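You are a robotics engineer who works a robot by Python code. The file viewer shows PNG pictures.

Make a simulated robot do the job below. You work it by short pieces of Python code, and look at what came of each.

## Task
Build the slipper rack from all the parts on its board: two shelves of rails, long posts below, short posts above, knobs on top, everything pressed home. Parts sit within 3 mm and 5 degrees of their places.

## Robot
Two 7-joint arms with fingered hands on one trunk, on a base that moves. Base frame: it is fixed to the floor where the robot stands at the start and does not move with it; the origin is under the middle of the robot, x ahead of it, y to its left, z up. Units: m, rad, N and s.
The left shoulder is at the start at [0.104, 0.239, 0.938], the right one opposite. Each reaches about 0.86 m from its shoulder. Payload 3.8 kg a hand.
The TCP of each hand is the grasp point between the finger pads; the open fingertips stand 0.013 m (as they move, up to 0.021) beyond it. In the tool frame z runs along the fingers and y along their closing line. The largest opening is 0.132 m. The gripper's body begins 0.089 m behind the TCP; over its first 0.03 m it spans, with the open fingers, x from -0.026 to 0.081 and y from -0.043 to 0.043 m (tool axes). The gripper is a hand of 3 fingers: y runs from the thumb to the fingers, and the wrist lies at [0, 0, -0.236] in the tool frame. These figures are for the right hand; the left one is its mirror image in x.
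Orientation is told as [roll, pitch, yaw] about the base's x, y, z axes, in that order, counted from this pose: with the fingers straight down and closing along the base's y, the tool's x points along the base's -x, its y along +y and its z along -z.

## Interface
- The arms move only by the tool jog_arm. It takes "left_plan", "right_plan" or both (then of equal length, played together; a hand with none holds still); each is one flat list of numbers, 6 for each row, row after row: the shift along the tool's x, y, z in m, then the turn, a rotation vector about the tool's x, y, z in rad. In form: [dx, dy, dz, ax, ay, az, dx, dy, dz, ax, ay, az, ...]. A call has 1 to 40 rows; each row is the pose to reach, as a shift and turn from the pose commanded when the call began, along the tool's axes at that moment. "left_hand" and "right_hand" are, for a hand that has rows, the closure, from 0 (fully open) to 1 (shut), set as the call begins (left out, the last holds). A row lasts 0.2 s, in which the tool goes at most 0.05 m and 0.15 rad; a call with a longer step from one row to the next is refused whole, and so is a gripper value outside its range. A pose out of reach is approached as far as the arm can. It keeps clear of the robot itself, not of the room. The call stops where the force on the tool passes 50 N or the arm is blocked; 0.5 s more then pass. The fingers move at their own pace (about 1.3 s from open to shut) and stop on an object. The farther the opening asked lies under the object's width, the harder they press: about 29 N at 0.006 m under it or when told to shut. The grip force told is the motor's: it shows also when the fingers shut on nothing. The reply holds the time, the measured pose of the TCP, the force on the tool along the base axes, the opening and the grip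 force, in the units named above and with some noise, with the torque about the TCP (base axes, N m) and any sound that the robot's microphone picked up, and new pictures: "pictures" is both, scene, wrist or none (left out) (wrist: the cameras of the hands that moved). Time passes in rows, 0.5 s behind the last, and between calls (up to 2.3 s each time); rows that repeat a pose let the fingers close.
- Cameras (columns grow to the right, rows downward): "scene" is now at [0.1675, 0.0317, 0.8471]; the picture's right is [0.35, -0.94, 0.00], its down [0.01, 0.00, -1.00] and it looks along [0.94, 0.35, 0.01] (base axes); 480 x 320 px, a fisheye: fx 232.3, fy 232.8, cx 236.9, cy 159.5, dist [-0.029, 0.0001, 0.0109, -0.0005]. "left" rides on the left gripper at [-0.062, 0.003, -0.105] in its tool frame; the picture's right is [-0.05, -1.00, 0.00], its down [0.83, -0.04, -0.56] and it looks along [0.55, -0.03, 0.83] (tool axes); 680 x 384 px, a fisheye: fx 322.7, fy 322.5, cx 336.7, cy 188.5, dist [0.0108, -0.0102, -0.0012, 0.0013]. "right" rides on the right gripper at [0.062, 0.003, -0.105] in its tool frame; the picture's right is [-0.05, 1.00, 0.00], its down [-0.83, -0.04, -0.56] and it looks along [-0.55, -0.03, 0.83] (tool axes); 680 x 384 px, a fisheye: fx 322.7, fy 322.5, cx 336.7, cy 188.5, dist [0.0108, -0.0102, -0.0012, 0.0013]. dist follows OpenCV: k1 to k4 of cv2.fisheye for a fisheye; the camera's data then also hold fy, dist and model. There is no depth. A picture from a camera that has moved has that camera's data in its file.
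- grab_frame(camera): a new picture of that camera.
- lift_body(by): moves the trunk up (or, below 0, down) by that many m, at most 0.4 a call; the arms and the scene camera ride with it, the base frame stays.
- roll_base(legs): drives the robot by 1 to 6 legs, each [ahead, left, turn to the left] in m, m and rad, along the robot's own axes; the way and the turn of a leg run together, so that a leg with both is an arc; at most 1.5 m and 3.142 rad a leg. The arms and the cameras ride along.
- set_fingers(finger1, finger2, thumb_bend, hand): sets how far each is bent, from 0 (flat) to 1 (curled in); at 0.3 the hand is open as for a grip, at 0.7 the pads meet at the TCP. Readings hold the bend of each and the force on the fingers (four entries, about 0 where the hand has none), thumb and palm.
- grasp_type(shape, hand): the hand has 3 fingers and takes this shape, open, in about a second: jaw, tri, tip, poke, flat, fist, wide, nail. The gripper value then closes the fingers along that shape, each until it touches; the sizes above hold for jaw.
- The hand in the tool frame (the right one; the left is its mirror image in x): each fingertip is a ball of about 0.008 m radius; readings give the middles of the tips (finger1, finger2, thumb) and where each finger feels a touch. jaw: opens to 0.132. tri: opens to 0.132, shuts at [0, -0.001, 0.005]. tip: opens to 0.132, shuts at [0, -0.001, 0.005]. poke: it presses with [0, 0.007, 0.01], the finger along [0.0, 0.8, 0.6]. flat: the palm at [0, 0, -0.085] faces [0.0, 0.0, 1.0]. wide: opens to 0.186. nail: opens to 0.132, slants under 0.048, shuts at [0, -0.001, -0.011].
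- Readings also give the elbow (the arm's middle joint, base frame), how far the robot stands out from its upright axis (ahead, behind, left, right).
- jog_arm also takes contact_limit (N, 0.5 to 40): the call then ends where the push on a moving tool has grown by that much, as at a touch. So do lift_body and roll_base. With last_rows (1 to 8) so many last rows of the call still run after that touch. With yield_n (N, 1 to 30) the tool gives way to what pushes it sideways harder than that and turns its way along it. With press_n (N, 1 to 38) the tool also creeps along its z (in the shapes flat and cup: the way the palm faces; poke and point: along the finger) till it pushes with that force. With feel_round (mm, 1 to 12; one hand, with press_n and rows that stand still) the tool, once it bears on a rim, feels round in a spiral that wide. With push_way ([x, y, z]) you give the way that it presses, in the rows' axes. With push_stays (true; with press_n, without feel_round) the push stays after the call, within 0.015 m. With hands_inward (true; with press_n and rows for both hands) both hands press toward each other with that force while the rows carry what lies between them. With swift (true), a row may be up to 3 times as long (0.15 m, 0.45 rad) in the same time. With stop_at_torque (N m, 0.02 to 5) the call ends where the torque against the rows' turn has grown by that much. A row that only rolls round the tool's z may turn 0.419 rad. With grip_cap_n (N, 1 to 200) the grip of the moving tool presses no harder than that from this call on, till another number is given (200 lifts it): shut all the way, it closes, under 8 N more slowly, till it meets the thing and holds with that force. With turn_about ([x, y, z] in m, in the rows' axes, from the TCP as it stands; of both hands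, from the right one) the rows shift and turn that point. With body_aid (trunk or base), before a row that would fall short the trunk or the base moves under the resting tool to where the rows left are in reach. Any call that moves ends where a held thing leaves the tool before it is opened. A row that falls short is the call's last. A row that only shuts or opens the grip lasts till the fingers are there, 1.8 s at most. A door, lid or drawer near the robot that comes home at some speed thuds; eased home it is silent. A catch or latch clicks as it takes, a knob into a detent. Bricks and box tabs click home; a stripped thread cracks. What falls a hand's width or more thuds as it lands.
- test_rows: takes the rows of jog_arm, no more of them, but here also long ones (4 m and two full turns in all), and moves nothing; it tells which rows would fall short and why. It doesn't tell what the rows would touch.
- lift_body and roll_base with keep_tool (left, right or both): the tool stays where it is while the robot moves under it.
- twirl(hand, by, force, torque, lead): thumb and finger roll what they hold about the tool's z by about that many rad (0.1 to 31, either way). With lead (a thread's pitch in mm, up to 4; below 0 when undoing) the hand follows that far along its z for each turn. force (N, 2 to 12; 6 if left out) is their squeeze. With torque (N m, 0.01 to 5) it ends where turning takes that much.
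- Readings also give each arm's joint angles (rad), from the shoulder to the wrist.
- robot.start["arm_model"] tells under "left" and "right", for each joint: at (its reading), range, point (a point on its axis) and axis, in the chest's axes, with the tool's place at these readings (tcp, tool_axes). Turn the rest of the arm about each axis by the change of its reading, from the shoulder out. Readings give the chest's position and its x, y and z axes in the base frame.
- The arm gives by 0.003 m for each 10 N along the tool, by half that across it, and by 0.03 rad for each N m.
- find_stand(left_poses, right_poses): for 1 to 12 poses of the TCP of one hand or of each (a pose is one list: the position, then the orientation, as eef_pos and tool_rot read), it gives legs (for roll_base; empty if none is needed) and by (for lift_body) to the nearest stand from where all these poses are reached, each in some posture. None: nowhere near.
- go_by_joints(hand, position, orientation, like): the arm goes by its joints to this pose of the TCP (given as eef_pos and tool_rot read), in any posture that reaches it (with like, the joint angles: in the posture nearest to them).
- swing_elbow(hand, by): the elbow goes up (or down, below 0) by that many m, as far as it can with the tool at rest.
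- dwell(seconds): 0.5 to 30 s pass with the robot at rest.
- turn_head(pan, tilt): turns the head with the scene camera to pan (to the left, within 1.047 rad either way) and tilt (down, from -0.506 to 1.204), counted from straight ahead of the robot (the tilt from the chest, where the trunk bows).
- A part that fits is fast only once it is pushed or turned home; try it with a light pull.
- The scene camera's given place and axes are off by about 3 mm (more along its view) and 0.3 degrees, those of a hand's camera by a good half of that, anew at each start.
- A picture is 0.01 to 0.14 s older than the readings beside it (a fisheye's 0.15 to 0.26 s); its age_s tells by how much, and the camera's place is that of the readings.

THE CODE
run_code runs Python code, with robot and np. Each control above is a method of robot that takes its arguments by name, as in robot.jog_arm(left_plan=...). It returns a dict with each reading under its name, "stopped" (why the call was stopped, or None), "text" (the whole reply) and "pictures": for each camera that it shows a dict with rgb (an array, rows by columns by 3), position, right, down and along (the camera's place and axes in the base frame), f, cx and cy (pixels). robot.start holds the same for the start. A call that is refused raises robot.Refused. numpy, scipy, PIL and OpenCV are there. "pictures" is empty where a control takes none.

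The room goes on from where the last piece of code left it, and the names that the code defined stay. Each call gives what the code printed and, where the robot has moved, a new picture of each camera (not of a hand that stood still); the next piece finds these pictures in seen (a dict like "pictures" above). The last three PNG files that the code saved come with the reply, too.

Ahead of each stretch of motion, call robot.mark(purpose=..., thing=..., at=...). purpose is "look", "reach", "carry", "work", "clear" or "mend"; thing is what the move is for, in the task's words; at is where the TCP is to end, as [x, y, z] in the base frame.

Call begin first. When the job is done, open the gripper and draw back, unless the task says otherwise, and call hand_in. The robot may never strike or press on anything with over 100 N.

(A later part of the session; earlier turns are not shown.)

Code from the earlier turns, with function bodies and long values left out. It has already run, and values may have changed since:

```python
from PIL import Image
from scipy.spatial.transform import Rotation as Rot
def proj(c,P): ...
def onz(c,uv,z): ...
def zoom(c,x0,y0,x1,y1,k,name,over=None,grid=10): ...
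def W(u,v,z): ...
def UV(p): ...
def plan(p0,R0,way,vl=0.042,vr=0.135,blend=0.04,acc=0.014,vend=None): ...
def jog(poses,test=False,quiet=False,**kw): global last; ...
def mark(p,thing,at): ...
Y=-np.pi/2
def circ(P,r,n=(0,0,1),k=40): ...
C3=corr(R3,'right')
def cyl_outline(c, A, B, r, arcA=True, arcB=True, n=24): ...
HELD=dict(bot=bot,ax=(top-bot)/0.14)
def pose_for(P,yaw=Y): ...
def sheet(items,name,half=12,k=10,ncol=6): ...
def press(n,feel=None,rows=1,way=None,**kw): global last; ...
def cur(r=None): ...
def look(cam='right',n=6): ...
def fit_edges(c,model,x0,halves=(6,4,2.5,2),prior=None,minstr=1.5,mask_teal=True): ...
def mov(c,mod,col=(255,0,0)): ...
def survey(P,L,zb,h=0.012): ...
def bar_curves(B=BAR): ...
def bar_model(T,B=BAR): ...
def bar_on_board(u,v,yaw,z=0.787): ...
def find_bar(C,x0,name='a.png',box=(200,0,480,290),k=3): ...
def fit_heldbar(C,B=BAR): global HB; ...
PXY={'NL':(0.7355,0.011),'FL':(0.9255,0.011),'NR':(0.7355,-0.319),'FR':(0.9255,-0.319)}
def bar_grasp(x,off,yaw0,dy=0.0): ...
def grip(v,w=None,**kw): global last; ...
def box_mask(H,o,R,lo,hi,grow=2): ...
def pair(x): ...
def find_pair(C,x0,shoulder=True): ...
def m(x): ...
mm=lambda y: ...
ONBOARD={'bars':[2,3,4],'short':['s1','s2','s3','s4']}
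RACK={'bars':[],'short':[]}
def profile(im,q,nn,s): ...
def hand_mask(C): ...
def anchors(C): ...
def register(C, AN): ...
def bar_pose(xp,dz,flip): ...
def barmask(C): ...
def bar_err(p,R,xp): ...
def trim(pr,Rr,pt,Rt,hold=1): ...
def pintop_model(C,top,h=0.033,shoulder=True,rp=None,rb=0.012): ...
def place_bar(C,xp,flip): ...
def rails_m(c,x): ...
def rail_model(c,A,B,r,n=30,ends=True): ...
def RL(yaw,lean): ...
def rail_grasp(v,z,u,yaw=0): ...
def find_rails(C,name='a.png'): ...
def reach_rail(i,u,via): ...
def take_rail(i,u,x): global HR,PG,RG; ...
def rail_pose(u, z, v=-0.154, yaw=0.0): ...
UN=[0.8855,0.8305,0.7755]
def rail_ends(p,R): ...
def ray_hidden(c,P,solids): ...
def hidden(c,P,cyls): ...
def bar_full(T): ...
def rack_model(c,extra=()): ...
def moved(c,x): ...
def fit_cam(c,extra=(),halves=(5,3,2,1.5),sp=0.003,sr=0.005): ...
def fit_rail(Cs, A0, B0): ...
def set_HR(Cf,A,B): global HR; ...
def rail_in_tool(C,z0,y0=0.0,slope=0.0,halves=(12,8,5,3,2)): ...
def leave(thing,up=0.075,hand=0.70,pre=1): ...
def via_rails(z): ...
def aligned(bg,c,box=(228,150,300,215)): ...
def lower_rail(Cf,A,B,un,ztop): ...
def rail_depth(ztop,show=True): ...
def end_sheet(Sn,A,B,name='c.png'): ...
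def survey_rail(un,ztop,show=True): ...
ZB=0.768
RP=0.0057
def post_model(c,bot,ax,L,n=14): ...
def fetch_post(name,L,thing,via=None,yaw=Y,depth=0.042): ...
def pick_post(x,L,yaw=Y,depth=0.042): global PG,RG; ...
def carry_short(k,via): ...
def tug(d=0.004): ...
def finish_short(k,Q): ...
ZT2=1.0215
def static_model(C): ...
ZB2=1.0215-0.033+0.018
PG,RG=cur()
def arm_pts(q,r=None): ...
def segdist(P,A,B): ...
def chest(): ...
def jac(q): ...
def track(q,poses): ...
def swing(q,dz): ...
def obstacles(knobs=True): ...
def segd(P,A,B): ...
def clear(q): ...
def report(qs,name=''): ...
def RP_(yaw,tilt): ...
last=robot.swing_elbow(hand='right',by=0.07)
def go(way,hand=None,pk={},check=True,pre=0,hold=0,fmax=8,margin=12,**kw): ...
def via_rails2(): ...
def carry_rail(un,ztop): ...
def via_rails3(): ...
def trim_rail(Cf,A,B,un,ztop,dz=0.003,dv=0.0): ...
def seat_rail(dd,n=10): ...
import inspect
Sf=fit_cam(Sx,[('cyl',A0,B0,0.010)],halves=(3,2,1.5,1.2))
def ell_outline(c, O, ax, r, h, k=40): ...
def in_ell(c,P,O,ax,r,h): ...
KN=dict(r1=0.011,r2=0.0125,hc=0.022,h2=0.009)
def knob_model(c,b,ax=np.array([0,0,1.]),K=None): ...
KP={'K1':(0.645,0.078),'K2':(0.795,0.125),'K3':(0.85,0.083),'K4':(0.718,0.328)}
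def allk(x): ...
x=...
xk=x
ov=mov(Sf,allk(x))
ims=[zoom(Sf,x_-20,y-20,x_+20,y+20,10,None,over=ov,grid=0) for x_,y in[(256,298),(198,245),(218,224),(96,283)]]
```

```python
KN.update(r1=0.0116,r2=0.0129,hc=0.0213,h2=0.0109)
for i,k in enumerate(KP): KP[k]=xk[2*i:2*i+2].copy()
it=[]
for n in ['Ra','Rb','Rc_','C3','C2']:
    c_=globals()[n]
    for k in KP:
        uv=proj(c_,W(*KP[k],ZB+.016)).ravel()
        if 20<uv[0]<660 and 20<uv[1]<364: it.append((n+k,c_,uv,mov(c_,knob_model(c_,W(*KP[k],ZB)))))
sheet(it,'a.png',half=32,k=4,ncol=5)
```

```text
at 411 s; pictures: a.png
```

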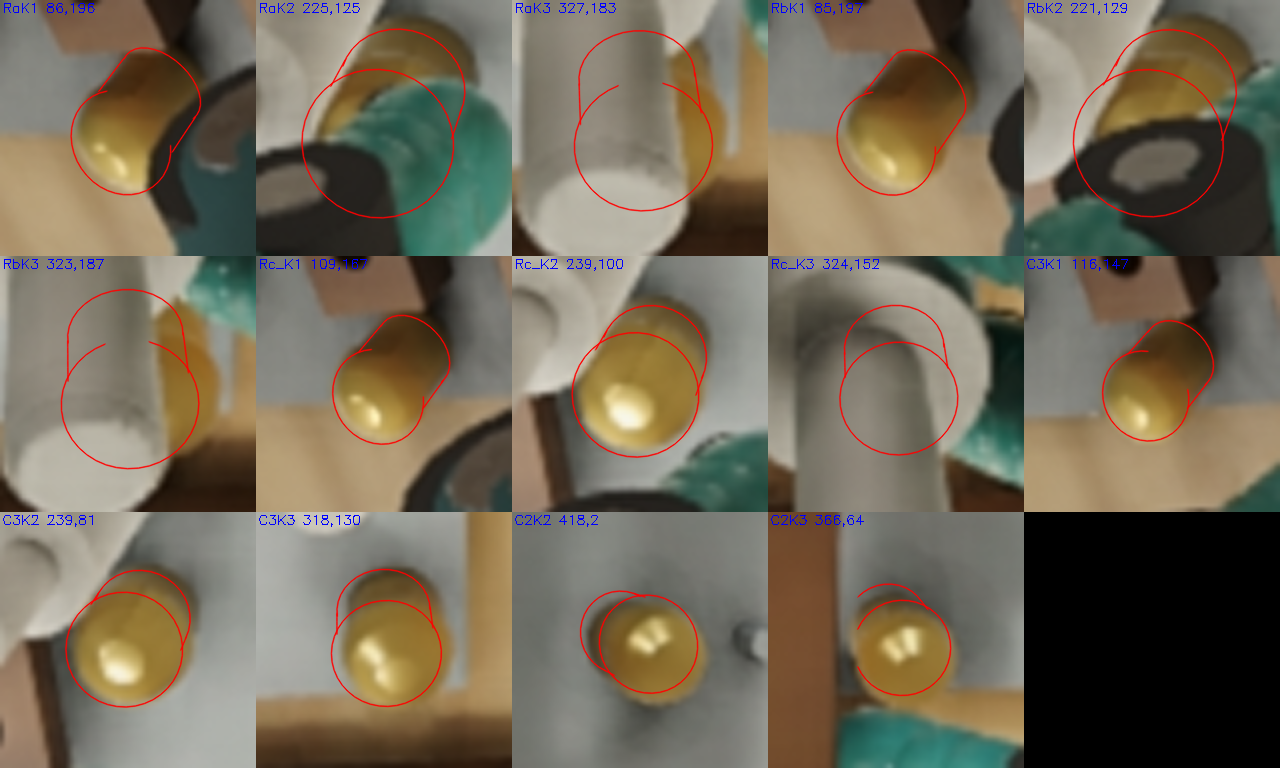

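```python
for n,ks in [('C3',['K1','K2','K3']),('Rc_',['K1','K2']),('C2',['K3'])]:
    c_=globals()[n]
    for k in ks:
        x=fit_edges(c_,lambda x:knob_model(c_,W(x[0],x[1],ZB)),KP[k],halves=(4,3,2,1.5),mask_teal=False); print(n,k,x,(x-KP[k])*1000)
c_=C3
def allk2(x):
    K=dict(r1=x[6],r2=x[7],hc=x[8],h2=x[9]); cv_=[];so=[]
    for i in range(3):
        a,b=knob_model(c_,W(x[2*i],x[2*i+1],ZB),K=K); cv_+=a; so+=b
    return cv_,so
x=fit_edges(c_,allk2,np.r_[KP['K1'],KP['K2']+[.002,0],KP['K3']+[.002,0],0.0116,0.0129,0.0213,0.0109],halves=(4,3,2,1.5),mask_teal=False); print(x)
sheet([(k,c_,proj(c_,W(*KP[k],ZB+.016)).ravel(),mov(c_,allk2(x))) for k in ['K1','K2','K3']],'a.png',half=28,k=8,ncol=3)
OB=obstacles(False)
q0=last['right_joint angles']; p0,R0_=cur()
for k in KP:
    for tilt in (0,-0.1,-0.2,-0.3,-0.4):
        Rg=RP_(Y,tilt); g=W(*KP[k],ZB+0.015)-Rg@np.array([0,0.002,0.005])
        top=np.r_[(g-Rg[:,2]*0.1)[:2],1.06]
        ps=plan(p0,R0_,[(p0+[0,0,.05],R0_),(top,Rg),(g-Rg[:,2]*0.1,Rg),(g,Rg)])
        report(track(q0,ps),f'{k} {tilt}')
```

```text
fit n 54 med 0.21 inl 0.96
C3 K1 [0.6436 0.0736] [ 0.5245 -0.1455]
fit n 46 med 0.21 inl 0.91
C3 K2 [0.7992 0.1361] [2.4887 1.3429]
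fit n 64 med 0.2 inl 0.97
C3 K3 [0.868 0.081] [2.5654 0.6259]
fit n 51 med 0.17 inl 0.86
Rc_ K1 [0.6459 0.0765] [2.7788 2.7666]
fit n 55 med 0.24 inl 0.95
Rc_ K2 [0.7983 0.1368] [1.5824 1.9895]
fit n 49 med 0.4 inl 0.86
C2 K3 [0.8679 0.0814] [2.5294 1.0099]
fit n 189 med 0.2 inl 0.88
[0.6441 0.074  0.7987 0.1359 0.868  0.0805 0.0121 0.013  0.0205 0.0132]
K1 0 {'upper': 186, 'elbow': 98, 'fore': 34, 'body': 42, 'cam': 49, 'knuck': 28} joint margin 0.06 j 4 end q [ 1.62  1.27 -2.02  2.3   1.15 -0.92  1.99] elbow [ 0.71 -0.15  1.21]
K1 -0.1 {'upper': 171, 'elbow': 85, 'fore': 37, 'body': 49, 'cam': 52, 'knuck': 38} joint margin 0.12 j 4 end q [ 1.65  1.18 -2.02  2.26  1.23 -1.01  2.  ] elbow [ 0.72 -0.12  1.21]
K1 -0.2 {'upper': 156, 'elbow': 76, 'fore': 43, 'body': 56, 'cam': 57, 'knuck': 48} joint margin 0.19 j 4 end q [ 1.68  1.1  -2.02  2.21  1.31 -1.09  2.  ] elbow [ 0.72 -0.09  1.21]
K1 -0.3 {'upper': 143, 'elbow': 70, 'fore': 51, 'body': 64, 'cam': 63, 'knuck': 55} joint margin 0.25 j 4 end q [ 1.7   1.01 -2.03  2.15  1.4  -1.16  2.  ] elbow [ 0.73 -0.07  1.21]
K1 -0.4 {'upper': 132, 'elbow': 66, 'fore': 58, 'body': 72, 'cam': 71, 'knuck': 61} joint margin 0.28 j 4 end q [ 1.71  0.93 -2.04  2.09  1.48 -1.23  1.99] elbow [ 0.73 -0.04  1.2 ]
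K2 0 {'upper': 153, 'elbow': 85, 'fore': 40, 'body': 61, 'cam': 45, 'knuck': 72} joint margin 0.39 j 6 end q [ 1.67  1.09 -1.96  1.68  1.66 -0.89  1.39] elbow [ 0.72 -0.09  1.21]
K2 -0.1 {'upper': 141, 'elbow': 80, 'fore': 53, 'body': 72, 'cam': 57, 'knuck': 70} joint margin 0.39 j 6 end q [ 1.68  1.02 -1.95  1.63  1.66 -1.    1.41] elbow [ 0.73 -0.07  1.21]
K2 -0.2 {'upper': 130, 'elbow': 76, 'fore': 65, 'body': 84, 'cam': 70, 'knuck': 70} joint margin 0.39 j 6 end q [ 1.68  0.95 -1.95  1.57  1.67 -1.1   1.43] elbow [ 0.73 -0.05  1.2 ]
K2 -0.3 {'upper': 119, 'elbow': 75, 'fore': 73, 'body': 95, 'cam': 83, 'knuck': 69} joint margin 0.35 j 6 end q [ 1.69  0.88 -1.95  1.5   1.68 -1.2   1.43] elbow [ 0.73 -0.02  1.19]
K2 -0.4 {'upper': 110, 'elbow': 75, 'fore': 80, 'body': 104, 'cam': 96, 'knuck': 68} joint margin 0.27 j 6 end q [ 1.68  0.8  -1.96  1.42  1.7  -1.3   1.43] elbow [0.73 0.   1.19]
K3 0 {'upper': 158, 'elbow': 98, 'fore': 6, 'body': 6, 'cam': -10, 'knuck': 26} joint margin 0.4 j 6 end q [ 1.62  1.15 -1.95  1.46  1.81 -0.91  1.05] elbow [ 0.72 -0.11  1.2 ]
K3 -0.1 {'upper': 145, 'elbow': 90, 'fore': 21, 'body': 18, 'cam': 3, 'knuck': 37} joint margin 0.4 j 6 end q [ 1.62  1.09 -1.94  1.43  1.76 -1.01  1.11] elbow [ 0.72 -0.09  1.2 ]
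K3 -0.2 {'upper': 132, 'elbow': 80, 'fore': 33, 'body': 29, 'cam': 16, 'knuck': 44} joint margin 0.39 j 6 end q [ 1.63  1.02 -1.94  1.38  1.73 -1.1   1.15] elbow [ 0.73 -0.07  1.19]
K3 -0.3 {'upper': 118, 'elbow': 72, 'fore': 43, 'body': 40, 'cam': 29, 'knuck': 49} joint margin 0.34 j 6 end q [ 1.63  0.95 -1.94  1.32  1.71 -1.2   1.17] elbow [ 0.73 -0.05  1.19]
K3 -0.4 {'upper': 104, 'elbow': 66, 'fore': 52, 'body': 51, 'cam': 42, 'knuck': 54} joint margin 0.26 j 6 end q [ 1.63  0.88 -1.95  1.25  1.7  -1.29  1.18] elbow [ 0.73 -0.03  1.18]
K4 0 {'upper': 125, 'elbow': 124, 'fore': 140, 'body': 101, 'cam': 110, 'knuck': 72} joint margin 0.39 j 6 end q [ 1.76  0.57 -1.91  1.44  1.75 -0.96  1.66] elbow [0.7  0.08 1.19]
K4 -0.1 {'upper': 129, 'elbow': 132, 'fore': 155, 'body': 100, 'cam': 110, 'knuck': 71} joint margin 0.39 j 6 end q [ 1.77  0.5  -1.91  1.33  1.8  -1.08  1.62] elbow [0.7  0.1  1.18]
K4 -0.2 {'upper': 134, 'elbow': 139, 'fore': 170, 'body': 100, 'cam': 110, 'knuck': 71} joint margin 0.39 j 6 end q [ 1.76  0.42 -1.91  1.21  1.84 -1.19  1.58] elbow [0.68 0.12 1.18]
K4 -0.3 {'upper': 141, 'elbow': 146, 'fore': 176, 'body': 100, 'cam': 110, 'knuck': 70} joint margin 0.3 j 6 end q [ 1.75  0.33 -1.91  1.08  1.88 -1.31  1.53] elbow [0.67 0.14 1.16]
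K4 -0.4 {'upper': 150, 'elbow': 156, 'fore': 175, 'body': 99, 'cam': 110, 'knuck': 70} joint margin 0.17 j 6 end q [ 1.73  0.23 -1.92  0.91  1.9  -1.43  1.46] elbow [0.65 0.16 1.15]
at 411 s; pictures: a.png
```

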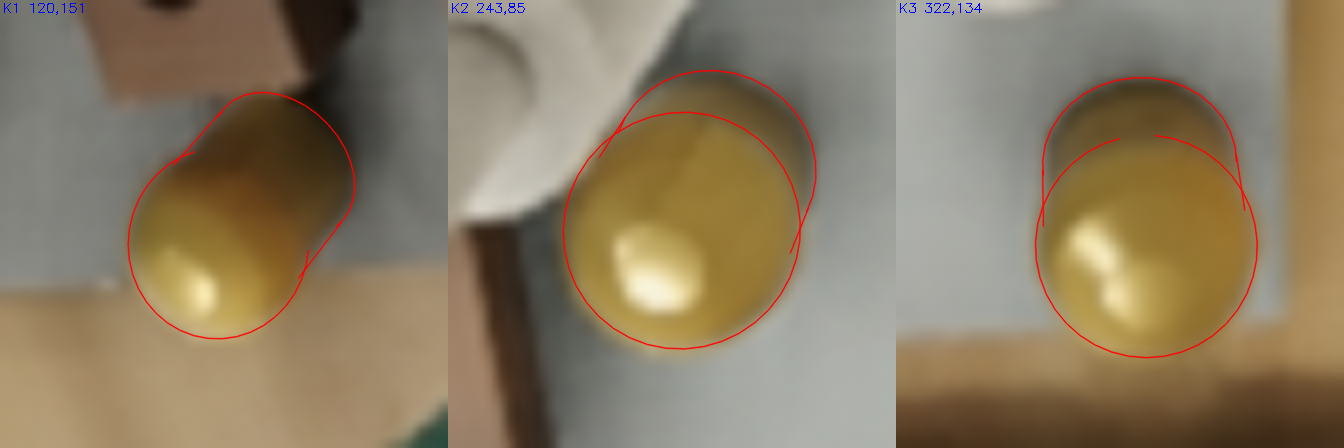

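```python
KN.update(r1=0.012,r2=0.013,hc=0.0205,h2=0.013)
KP={'K1':np.array([0.6440,0.0742]),'K2':np.array([0.7985,0.136]),'K3':np.array([0.8678,0.081]),'K4':np.array([0.714,0.326])}
OB=obstacles(True)
def knob_grasp(xy,tilt,h=0.013):
    Rg=RP_(Y,tilt); return W(*xy,ZB+h)-Rg@np.array([0,0.002,0.005]),Rg
def find_knob(C,xy,name='a.png'):
    x=fit_edges(C,lambda x:knob_model(C,W(x[0],x[1],ZB)),xy,halves=(7,5,3,2)); print('knob',x,'shift mm',(x-xy)*1000)
    if name: zoom(C,270,40,430,240,4,name,mov(C,knob_model(C,W(*x,ZB))),grid=0)
    return x
leave('rail',0.045,hand=0.73)
g,Rg=knob_grasp(KP['K2'],0)
mark('reach','knob',g)
p,R=cur()
go([(W(0.79,0.02,1.062),Rg,0.06),(W(0.7965,0.136,1.04),Rg,0.07),(g+[0,0,0.04],Rg)],hold=2,pk=dict(acc=0.012,vend=0.007))
print(last['right_fingertips'],last['right_width'])
C=look(); xk=find_knob(C,KP['K2'])
```

```text
test: 4 every row is in reach
stop=None uvz=[ 0.7722 -0.1488  1.0483] rpy=[ 0.003  0.008 -1.571] F=[-0.6, 0.0, 0.4] T=[-0.01, 0.0, 0.02] w=0.0349 g=0.1 q=[2.103, 2.112, -1.817, 1.957, 1.819, -1.611, 0.742] []
clearance {'upper': 161, 'elbow': 96, 'fore': 57, 'body': 62, 'cam': 46, 'knuck': 56}
test: 19 every row is in reach
stop=None uvz=[0.8005 0.1379 0.8256] rpy=[ 0.004  0.003 -1.57 ] F=[-0.3, 0.5, 0.7] T=[0.02, -0.01, -0.01] w=0.0349 g=0.1 q=[1.738, 1.14, -1.934, 1.724, 1.693, -0.962, 1.374] ['right_mean force: [0.45, -0.17, -0.11]']
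[[0.0116, 0.0259, 0.0051], [-0.0117, 0.0258, 0.0051], [0.0003, -0.0264, 0.0042]] 0.0349
fit n 66 med 0.37 inl 0.76
knob [0.8013 0.1364] shift mm [2.791  0.4349]
at 417 s; pictures: scene, right, a.png
```

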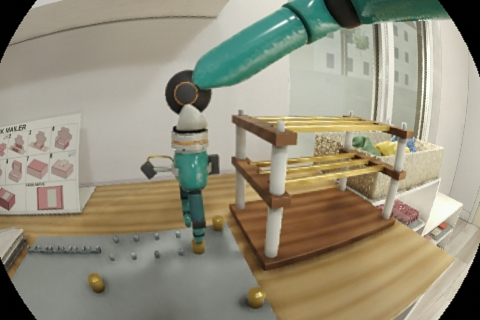

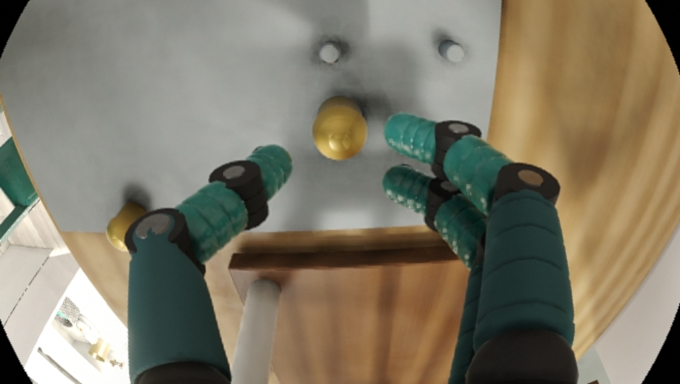

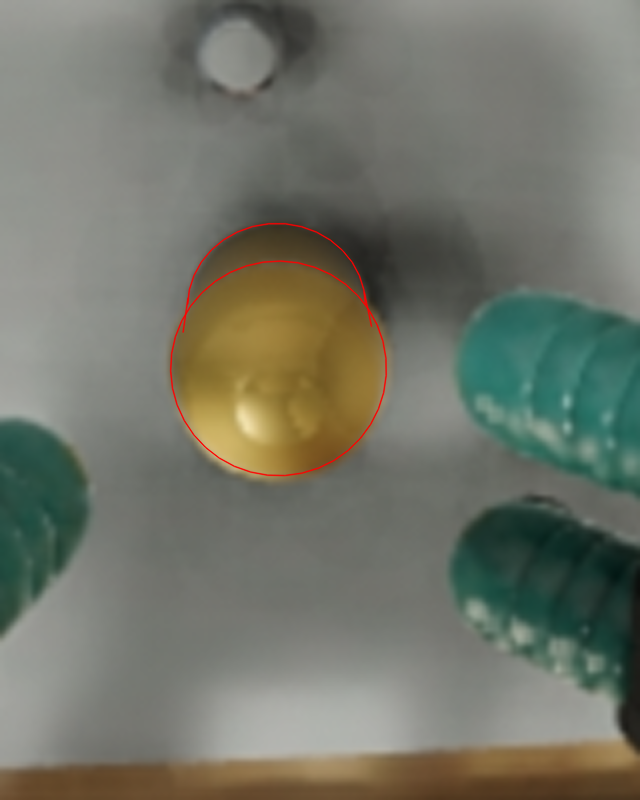

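```python
def pick_knob(xy,tilt,h=0.013):
    global PG,RG,KX
    g,Rg=knob_grasp(xy,tilt,h)
    go([(g,Rg)],pk=dict(vl=0.02,acc=0.008),hold=1)
    C=look(); KX=find_knob(C,xy); p,R=cur(); off=R.T@(W(*KX,ZB+h)-p)-[0,0.002,0.005]; print('offset in tool mm',off*1000)
    if np.abs(off).max()>0.006: raise RuntimeError('large offset')
    if np.abs(off[:2]).max()>0.0025: jog([(p+R@off*0.8,R)])
    grip(1.0,(0.010,0.022)); PG,RG=cur(); print(UV(PG))
pick_knob((xk+KP['K2'])/2+[0.0005,0],0)
C=look()
ft=np.array(last['right_fingertips']); print(ft)
zoom(C,270,70,430,240,6,'b.png',mov(C,knob_model(C,W(*KX,ZB))),grid=0)
```

```text
test: 6 every row is in reach
stop=None uvz=[0.7973 0.1368 0.7858] rpy=[ 0.004  0.003 -1.57 ] F=[-0.2, -1.0, 0.0] T=[0.04, -0.02, 0.05] w=0.0349 g=0.1 q=[1.66, 1.087, -1.939, 1.676, 1.644, -0.902, 1.389] []
fit n 68 med 0.34 inl 0.91
knob [0.7998 0.1374] shift mm [-0.6009  1.2084]
offset in tool mm [ 1.101   0.9438 -0.1637]
stop=None uvz=[0.7974 0.1366 0.7863] rpy=[ 0.004  0.003 -1.57 ] F=[0.1, -0.1, 0.6] T=[-0.01, 0.0, 0.01] w=0.0146 g=29.0 q=[1.662, 1.089, -1.939, 1.676, 1.644, -0.902, 1.391] [[0.0122, 0.0163, 0.0045], [-0.0124, 0.016, 0.0044], [0.0007, -0.0134, 0.003]] [13.6, 15.8, 0.0, 0.1, 27.4, 0.0] ['right_mean force: [0.03, 0.06, 0.01]']
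[0.7969 0.1361 0.7863]
[[ 0.0122  0.0163  0.0045]
 [-0.0124  0.016   0.0044]
 [ 0.0007 -0.0134  0.003 ]]
at 420 s; pictures: scene, right, a.png, b.png
```

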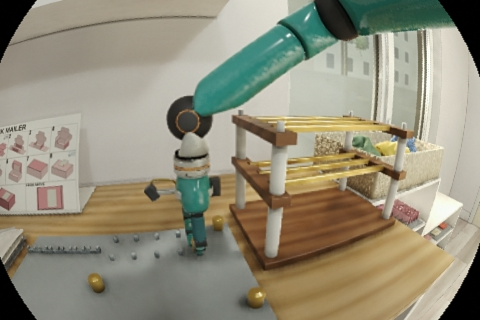

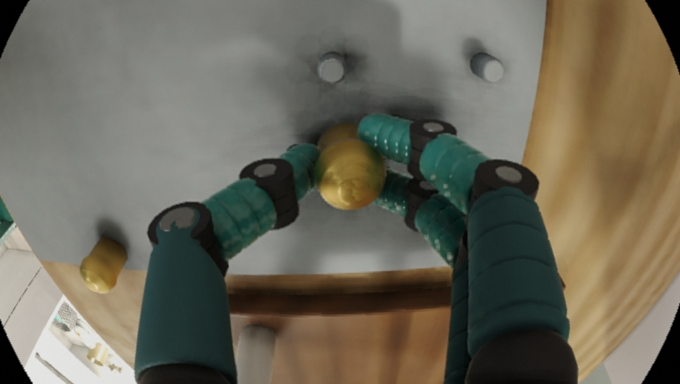

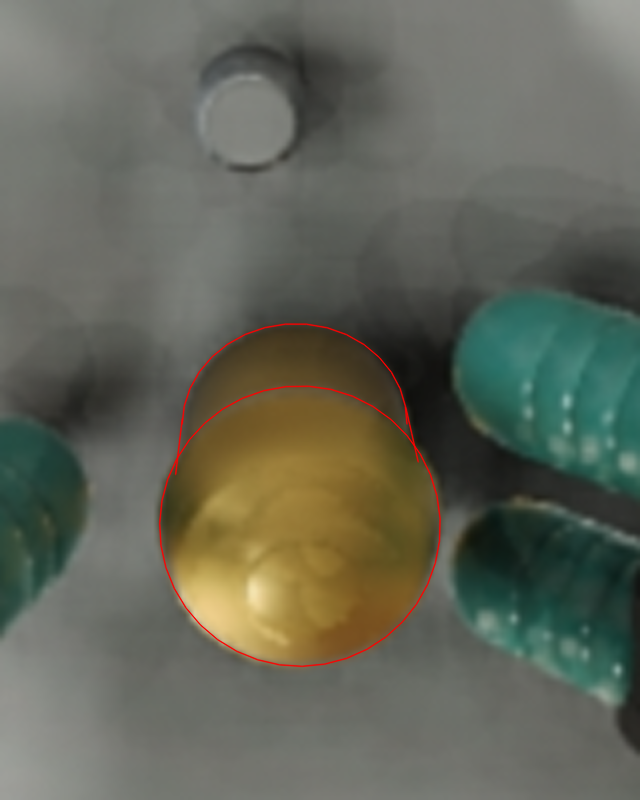

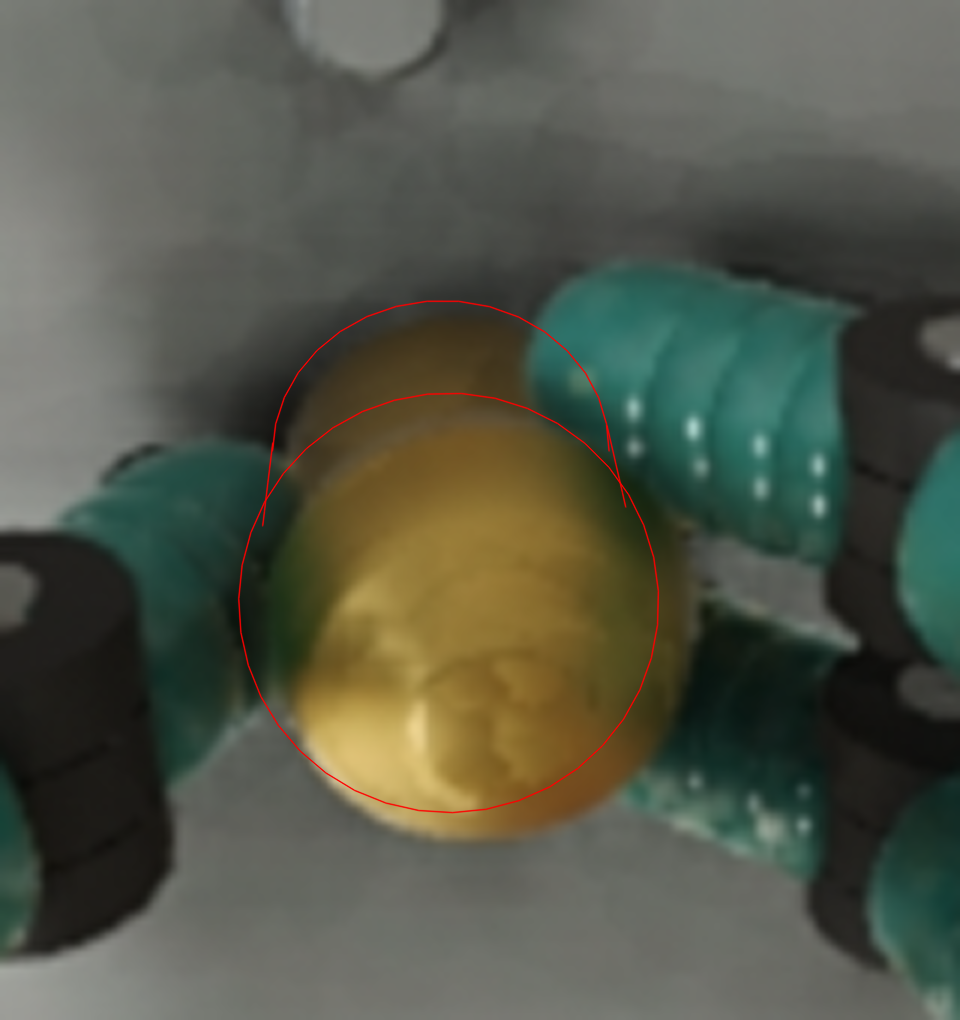

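```python
def fit_knob_held(C,zb,ax0=np.array([0,0,-1.]),b0=None,name='b.png'):
    H=C['H']; b0=np.array([0,0.003,zb]) if b0 is None else b0
    e1=np.cross([0,1,0],-ax0); e1/=np.linalg.norm(e1); e2=np.array([0,1.,0])
    def ba(x): ax=ax0+x[2]*e1+x[3]*e2; ax/=np.linalg.norm(ax); return b0+x[0]*e1+x[1]*e2+x[4]*ax0,ax
    x=fit_edges(H,lambda x:knob_model(H,*ba(x)),[0,0,0,0,0],halves=(7,5,3,2),prior=[.003,.003,.04,.08,.0007]); b,ax=ba(x)
    print('held bot mm',b*1000,'tilt',x[2:4]); 
    if name: zoom(H,290,90,410,230,6,name,mov(H,knob_model(H,b,ax)),grid=0)
    return b,ax
zb=PG[2]-ZB
b,ax=fit_knob_held(C,zb,name=None)
HELD.update(bot=b,ax=np.array([0,0,-1.]))
pin=W(*PXY['FL'],ZT2+0.002)
ph,Rh=pose_for(pin+[0,0,0.011]); print(UV(ph))
mark('carry','knob',ph-[0,0,0.011])
OB=obstacles(False)
go([(PG+[0,0,0.13],RG,0.06),(W(0.85,0.10,1.064),Rh,0.06),(ph+W(-0.015,0.02,0.006),Rh,0.02),(ph,Rh)],pre=1,hold=2,pk=dict(acc=0.01,vend=0.007),margin=8)
C=look(); b2,ax2=fit_knob_held(C,zb)
```

```text
fit n 35 med 0.16 inl 0.94
held bot mm [ 1.2563  3.8555 15.1653] tilt [0.009  0.0409]
[0.9216 0.0097 1.0497]
clearance {'upper': 153, 'elbow': 86, 'fore': 25, 'body': 21, 'cam': 45, 'knuck': 69}
test: 18 every row is in reach
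stop=None uvz=[0.9225 0.0114 1.0506] rpy=[-0.001 -0.006 -1.572] F=[0.5, 0.7, 0.1] T=[0.01, 0.03, 0.0] w=0.0146 g=28.8 q=[1.986, 1.407, -1.803, 1.297, 1.958, -1.503, 0.733] ['right_mean force: [-0.24, -0.28, 0.33]']
fit n 32 med 0.12 inl 0.97
held bot mm [ 1.2424  3.9136 15.0336] tilt [0.0049 0.0433]
at 424 s; pictures: scene, right, b.png
```

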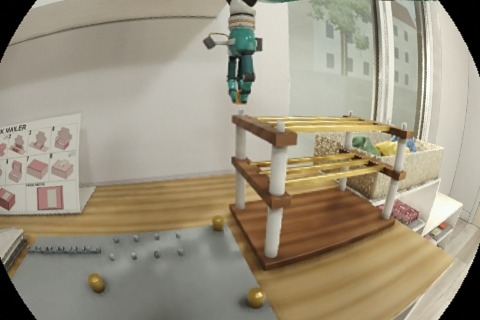

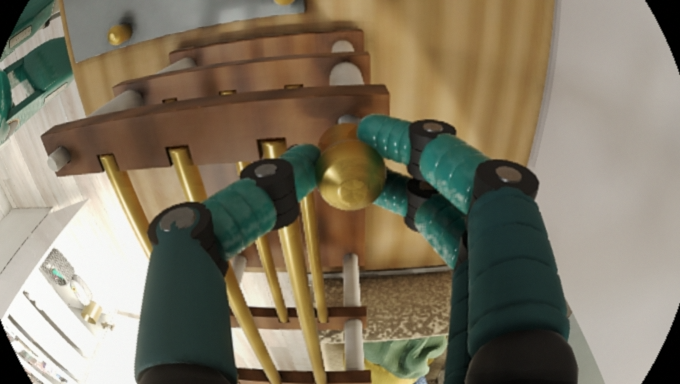

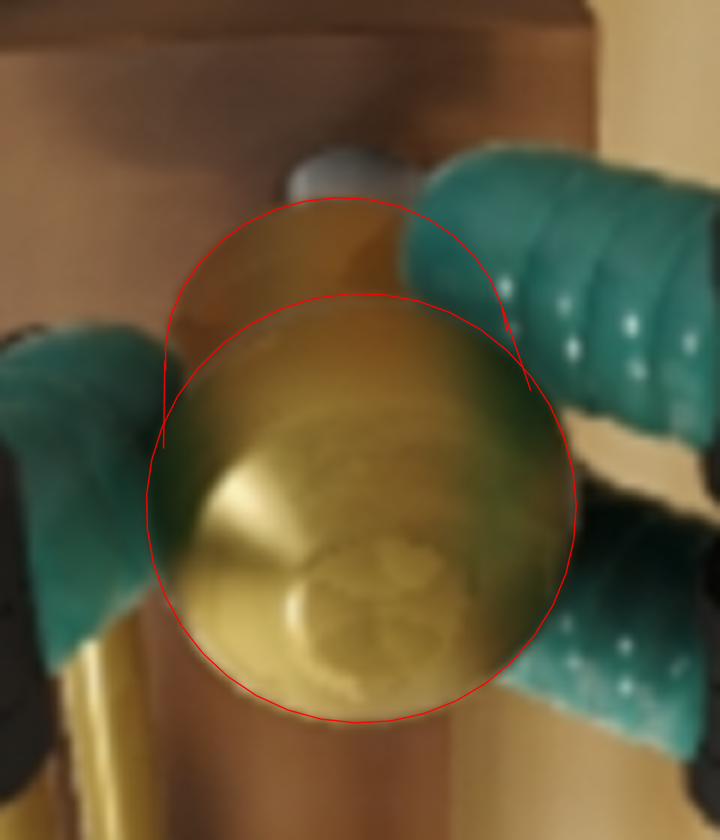

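```python
def knob_vs_pin(k,b,ax,show=True):
    C=look(); Sx=look('scene',10); bw=C['p']+C['R']@b; aw=C['R']@ax; ex=[('cyl',bw,bw+aw*0.034,0.015)]
    Cf=fit_cam(C,ex,sp=0.002,sr=0.003); Sf=fit_cam(Sx,ex,halves=(3,2,1.5,1.2)); P=W(*PXY[k],ZT2)
    bf=Cf['p']+Cf['R']@b; print('knob bottom vs pin top mm: read',(UV(bw-P)*1000).round(1),'by rack fit',(UV(bf-P)*1000).round(1))
    if show:
        pm=lambda c:[(circ(P,RP),(0,255,0)),(circ(P-[0,0,.015],RP),(0,255,0))]
        u=proj(Sf,P+[0,0,.008]).ravel().astype(int); u2=proj(Cf,P).ravel().astype(int)
        a=zoom(Cf,u2[0]-50,u2[1]-50,u2[0]+50,u2[1]+50,6,None,pm(Cf)+mov(Cf,knob_model(Cf,bf,Cf['R']@ax)),grid=0)
        b_=zoom(Sf,u[0]-20,u[1]-20,u[0]+20,u[1]+20,15,None,pm(Sf)+mov(Sf,knob_model(Sf,bf,Cf['R']@ax)),grid=0)
        Image.fromarray(np.hstack([a,b_])).save('a.png')
    return C,Cf,Sf,bf-P
C,Cf,Sf,d=knob_vs_pin('FL',b2,ax2)
```

```text
fit n 411 med 0.3 inl 0.89
cam shift [-3.7367  0.3752 -2.0496] [-0.3407  1.3459  7.3247]
fit n 626 med 0.25 inl 0.94
cam shift [-0.2014 -1.5962 -1.4481] [-3.6866  1.4607  0.2492]
knob bottom vs pin top mm: read [ 0.5  0.8 13.9] by rack fit [-2.9  1.2 11.9]
at 424 s; pictures: a.png
```

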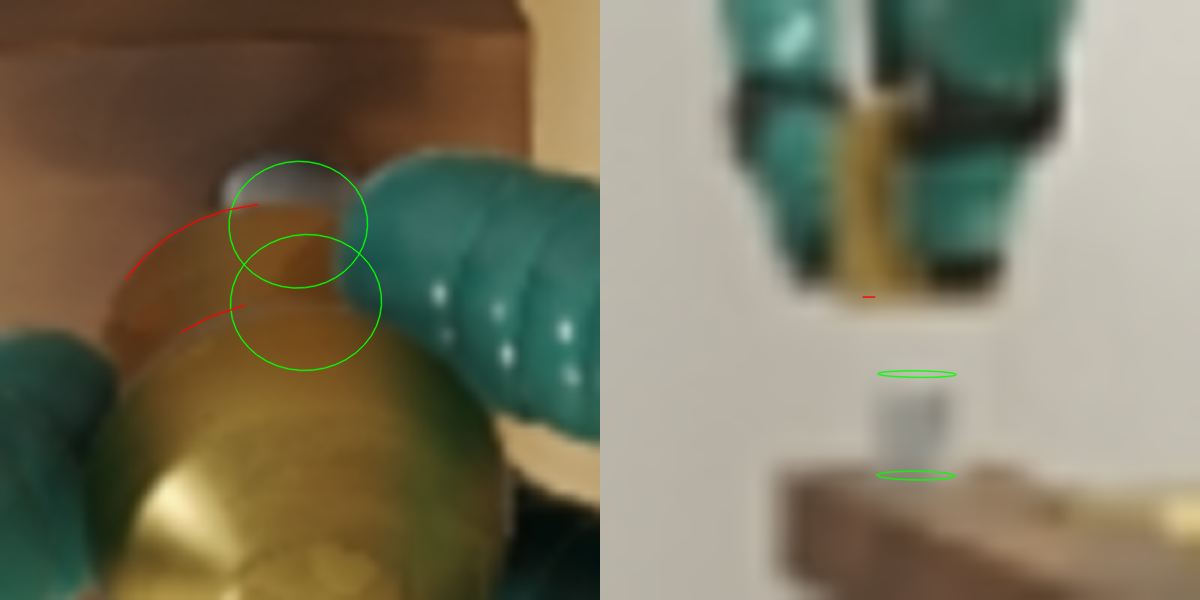

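```python
def seat_knob(b,ax,d,gap=0.003,n=16):
    # d: knob bottom minus pin top as measured now
    p,R=cur(); aw=R@ax; v=np.cross(aw,[0,0,1]); Rt=Rot.from_rotvec(v).as_matrix()@R
    pt=p+R@b-d+[0,0,gap]-Rt@b
    go([(pt+[0,0,0.004]+(p-pt)*[.2,.2,0],Rt),(pt,Rt)],pk=dict(vl=0.015,acc=0.006))
    z0=cur()[0][2]; mark('work','knob',pt-[0,0,0.015+gap]); r=press(n,4); print('went down',round(z0-cur()[0][2],4),'of',gap+0.015); print(r['text'][:600])
    return 'snap' in r['text'] or 'click' in r['text']
axh=np.array([0,0.025,-1.]); axh/=np.linalg.norm(axh)
ok=seat_knob(b2,axh,d+W(0.0006,-0.0005,0)); print(ok,last['right_fingertips'])
Sx=look('scene',8); u=proj(Sx,W(*PXY['FL'],ZT2)).ravel().astype(int); zoom(Sx,u[0]-25,u[1]-22,u[0]+25,u[1]+20,15,'a.png',grid=0)
C=look(); b3,ax3=fit_knob_held(C,b2[2])
```

```text
test: 3 every row is in reach
stop=None uvz=[0.9241 0.0106 1.0407] rpy=[ 0.023  0.001 -1.569] F=[0.7, -0.5, -0.9] T=[0.01, -0.01, -0.06] w=0.0146 g=28.6 q=[1.969, 1.422, -1.801, 1.33, 1.941, -1.461, 0.749] []
2.7 s stop=stopped in row 1 (right hand): it sank and bears again, or is held from two sides; the commanded pose is now the measured one uvz=[0.9239 0.0115 1.024 ] rpy=[ 0.046 -0.003 -1.569] F=[-1.0, -0.9, 3.7] T=[0.0, 0.05, -0.02] w=0.0149 g=29.1 q=[1.941, 1.433, -1.796, 1.372, 1.908, -1.412, 0.775] ['right_mean force: [0.33, -0.9, 4.65]', 'the right tool went since the first touch: [0.0003, 0.0001, -0.0011]', 'heard: snap']
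settled uvz=[0.9237 0.0108 1.024 ] rpy=[ 0.0445 -0.0024 -1.5681]
went down 0.0165 of 0.018
time_s: 427.5
left_eef_pos: [0.2676, 0.6175, 1.3111]
left_tool_rot: [0.004, -0.001, 0.646]
left_wrist_force: [-0.4, -0.5, -0.5]
left_mean force: [0.08, 0.07, -0.01]
left_torque: [0.03, -0.03, 0.0]
left_width: 0.1321
left_grasp_force: 0.0
left_shape: jaw
left_bend: [0.3, 0.3, 0.3]
left_finger forces: [0.1, 0.0, 0.0, 0.1, 0.0, 0.1]
left_fingertips: [[-0.0126, 0.0735, 0.0048], [0.012, 0.0744, 0.0047], [-0.0002, -0.0753, 0.0038]]
left_joint angles: [0.3, 2.447, 0.463, 1.597, -0.611, 1.923, -1.093]
left_elbow: [0.0008, 0.552, 1.4235]
right_eef_pos: [0.9135, 0.1385, 1.024]
right_tool_rot: [0.046, -0
True [[0.0123, 0.0154, 0.0036], [-0.0124, 0.016, 0.0044], [0.0007, -0.0134, 0.003]]
fit n 30 med 0.22 inl 0.8
held bot mm [-0.0567  4.3476 14.3566] tilt [0.0674 0.0066]
at 427 s; pictures: scene, right, a.png, b.png
```

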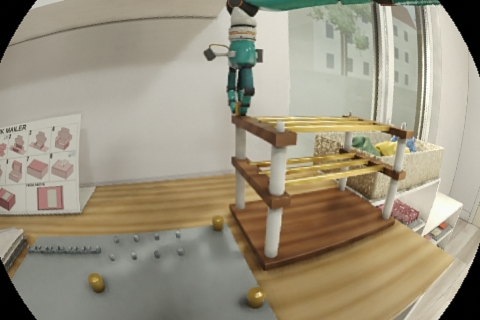

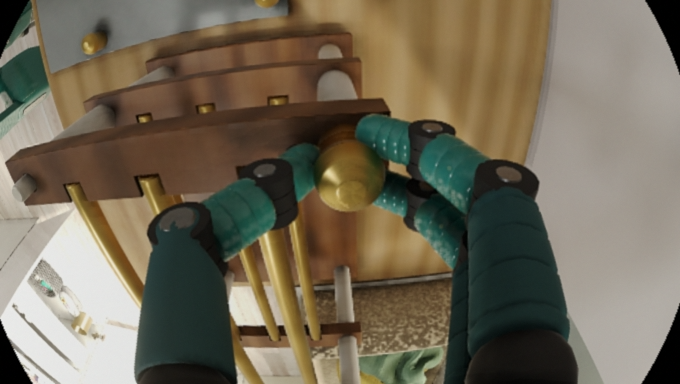

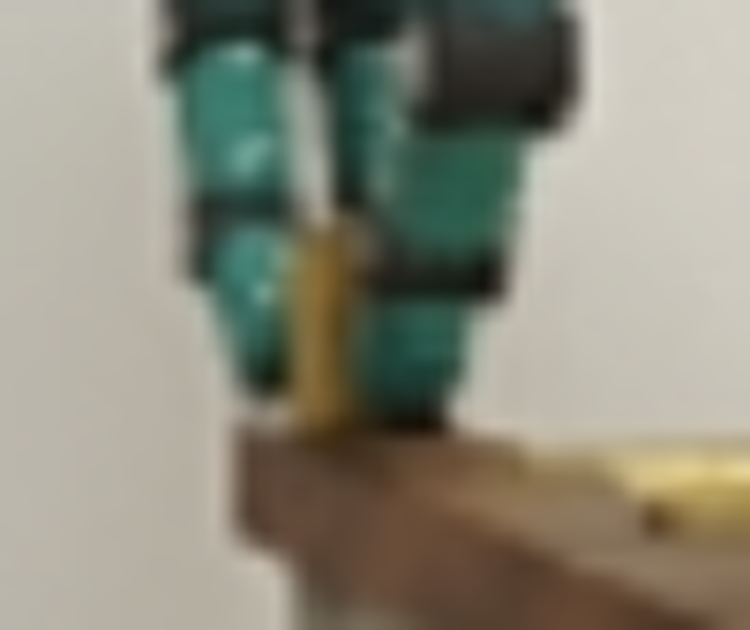

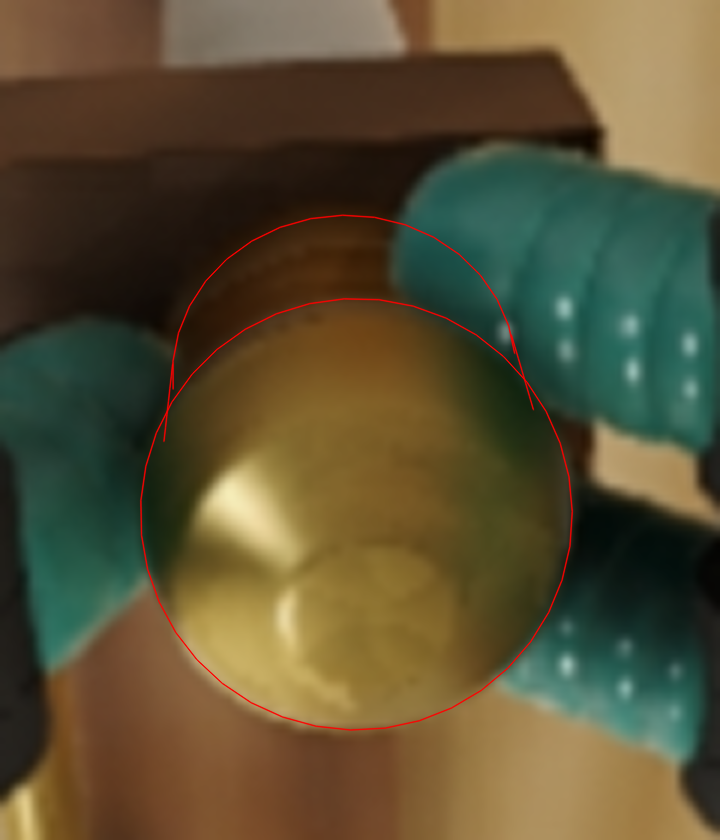

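```python
r=tug(0.004); assert r['right_mean force'][2]<-1.5
RACK['knobs'].append('FL')
def obst():
    P=list(obstacles(False))
    for k in RACK['knobs']: P+=[W(PXY[k][0]+du,PXY[k][1]+dv,z) for du,dv,z in((0,0,1.041),(.013,0,1.03),(-.013,0,1.03),(0,.013,1.03),(0,-.013,1.03))]
    return np.array(P)
OB=obst()
p,R=cur(); pe=p+W(0,0.012,0.026); mark('clear','knob',pe); go([(pe,R)],hand=0.73,pre=1,pk=dict(vend=0.035))
g,Rg=knob_grasp(KP['K3'],-0.25,0.0155)
mark('reach','knob',g)
p,R=cur()
go([(p+W(-0.002,0.04,0.002),R,0.02),(W(0.872,0.135,1.0),Rg,0.06),(g-Rg[:,2]*0.12,Rg,0.04),(g-Rg[:,2]*0.04,Rg)],hold=2,pk=dict(acc=0.012,vend=0.007),margin=10)
C=look(); xk=find_knob(C,KP['K3'])
```

```text
stop=None uvz=[0.924  0.0108 1.0244] rpy=[ 0.043 -0.005 -1.568] F=[-0.6, -0.6, -3.6] T=[-0.04, 0.09, 0.01] w=0.0146 g=28.8 q=[1.941, 1.433, -1.794, 1.372, 1.908, -1.415, 0.775] ['right_mean force: [-0.23, -0.42, -3.59]']
rose 0.0007
test: 4 every row is in reach
stop=None uvz=[0.9232 0.0225 1.0519] rpy=[ 0.044 -0.001 -1.569] F=[-0.3, -0.5, 0.1] T=[0.04, 0.02, 0.01] w=0.0368 g=0.1 q=[1.979, 1.412, -1.766, 1.344, 1.913, -1.48, 0.787] []
clearance {'upper': 144, 'elbow': 101, 'fore': 31, 'body': 27, 'cam': 41, 'knuck': 52}
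test: 15 every row is in reach
stop=None uvz=[0.8672 0.0931 0.8264] rpy=[ 0.    -0.248 -1.573] F=[-0.5, 0.5, -0.2] T=[-0.02, -0.04, 0.03] w=0.0369 g=0.1 q=[1.695, 1.019, -1.908, 1.374, 1.74, -1.229, 1.159] ['right_mean force: [0.24, 0.06, 0.33]']
fit n 63 med 0.33 inl 0.84
knob [0.8688 0.081 ] shift mm [ 1.0153 -0.0251]
at 434 s; pictures: scene, right, a.png
```

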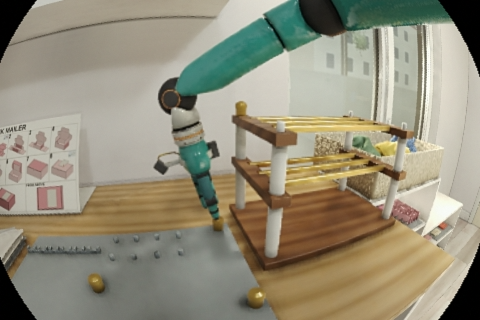

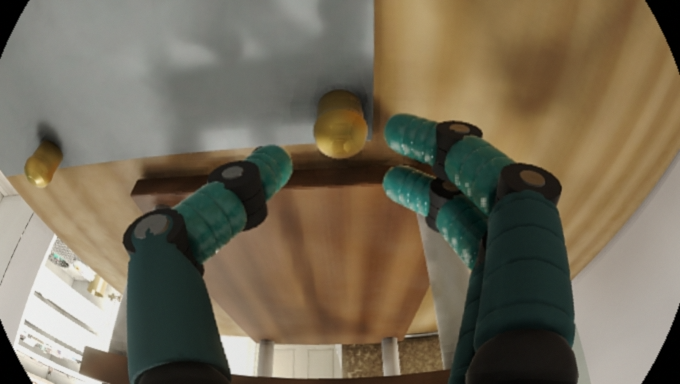

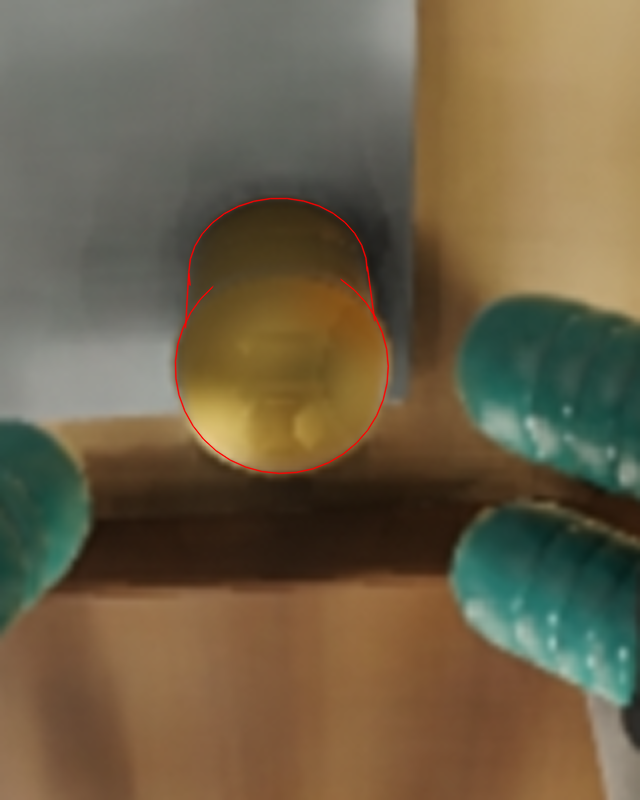

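```python
pick_knob((xk+KP['K3'])/2,-0.25,0.0155)
C=look(); ax0=RG.T@np.array([0,0,1.]); b0=RG.T@(W(*KX,ZB+0.001)-PG)+[0,0.001,0]; print(b0,ax0)
b,ax=fit_knob_held(C,None,ax0,b0)
```

```text
test: 6 every row is in reach
stop=None uvz=[0.8675 0.0839 0.7888] rpy=[ 0.    -0.248 -1.573] F=[-0.3, 0.4, 1.1] T=[0.01, -0.01, 0.03] w=0.0369 g=0.1 q=[1.62, 0.993, -1.909, 1.337, 1.707, -1.171, 1.155] []
fit n 63 med 0.34 inl 0.84
knob [0.8699 0.0816] shift mm [1.595  0.6222]
offset in tool mm [-0.0534  0.5042  1.1746]
stop=None uvz=[0.8676 0.0839 0.7885] rpy=[ 0.002 -0.248 -1.573] F=[0.3, 0.1, 0.7] T=[-0.02, 0.0, 0.0] w=0.0177 g=14.1 q=[1.62, 0.993, -1.908, 1.335, 1.707, -1.171, 1.155] [[0.0113, 0.0136, 0.005], [-0.0123, 0.0179, 0.0053], [-0.0001, -0.017, 0.0039]] [2.8, 2.0, 0.0, 0.0, 5.5, 0.1] ['right_mean force: [-0.09, -0.31, 0.05]']
[0.8675 0.0832 0.7892]
[0.0034 0.0034 0.0199] [-0.2456 -0.0002 -0.9694]
fit n 37 med 0.43 inl 0.78
held bot mm [ 6.9677  2.5149 16.3094] tilt [-0.0022 -0.0274]
at 437 s; pictures: scene, right, a.png, b.png
```

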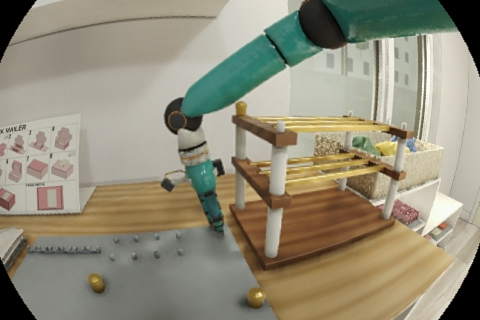

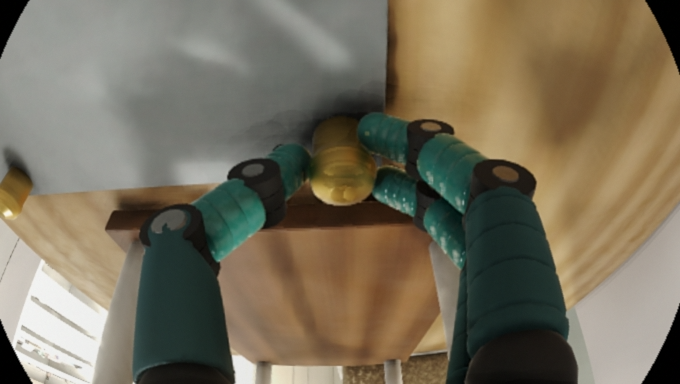

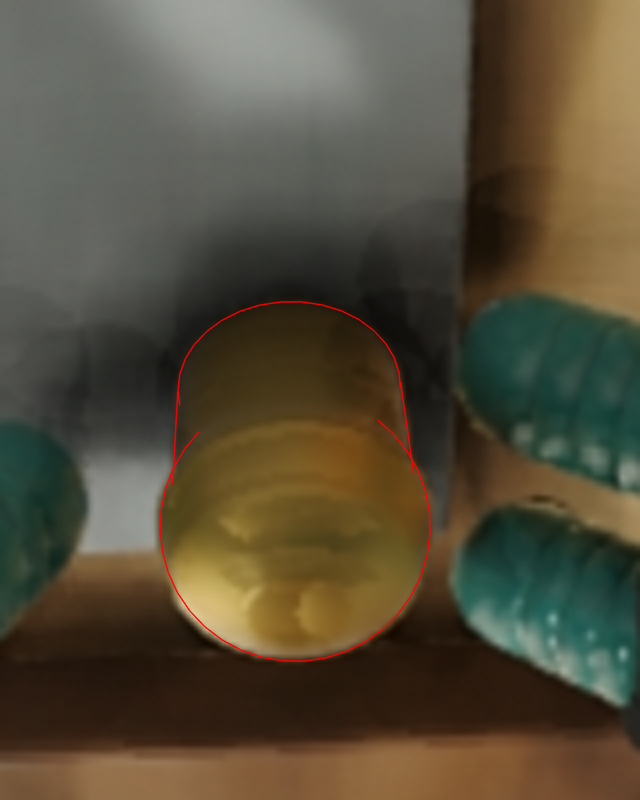

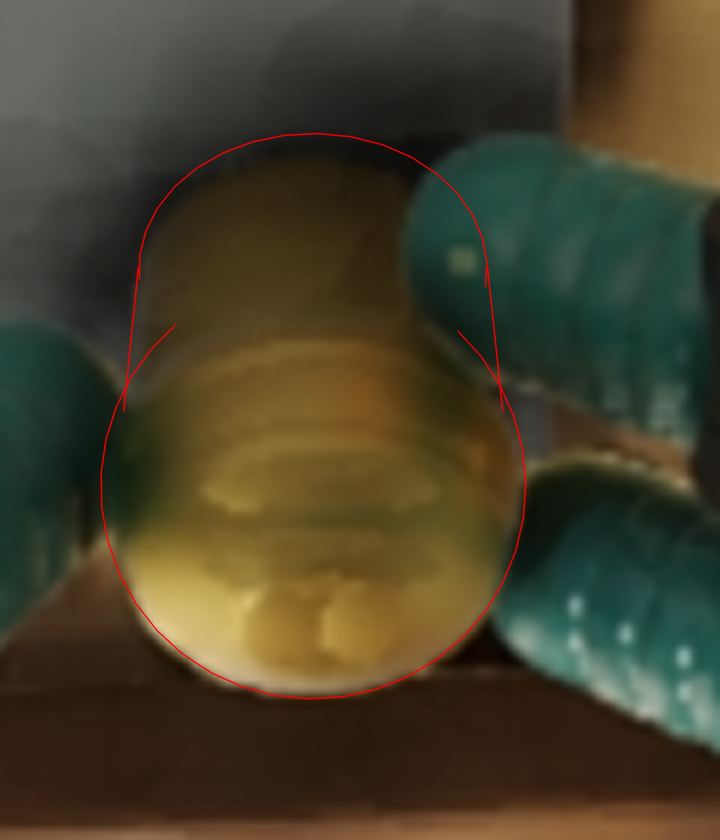

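```python
print([l for l in last['text'].split('\n') if 'right' in l or 'squeeze' in l or 'grip' in l])
r=robot.grab_frame(camera='right'); print({k:v for k,v in r.items() if k not in('pictures',)})
C=look(n=10); H=C['H']
im=zoom(H,290,90,410,230,7,None,grid=0); im=np.clip(255*(im/255.)**0.6,0,255).astype(np.uint8); Image.fromarray(im).save('b.png')
Sx=look('scene',10); zoom(Sx,195,195,240,240,15,'a.png',grid=0)
```

```text
['right_eef_pos: [0.8478, 0.2024, 0.7885]', 'right_tool_rot: [0.002, -0.248, -1.435]', 'right_wrist_force: [0.3, 0.1, 0.7]', 'right_mean force: [-0.09, -0.31, 0.05]', 'right_torque: [-0.02, 0.0, 0.0]', 'right_width: 0.0177', 'right_grasp_force: 14.1', 'right_shape: jaw', 'right_bend: [0.66, 0.64, 0.65]', 'right_finger forces: [2.8, 2.0, 0.0, 0.0, 5.5, 0.1]', 'right_fingertips: [[0.0113, 0.0136, 0.005], [-0.0123, 0.0179, 0.0053], [-0.0001, -0.017, 0.0039]]', 'right_touch: [[0.0075, 0.0082, 0.0057], [-0.0084, 0.0131, 0.0023], [0.0001, -0.01, 0.0024]]', 'right_joint angles: [1.62, 0.993, -1.908, 1.335, 1.707, -1.171, 1.155]', 'right_elbow: [0.7283, 0.0361, 1.1835]', "right joints allow a turn about the tool's z of: [1.92, -4.014]"]
{'stopped': None, 'text': 'taken', 'taken': ''}
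at 437 s; pictures: b.png, a.png
```

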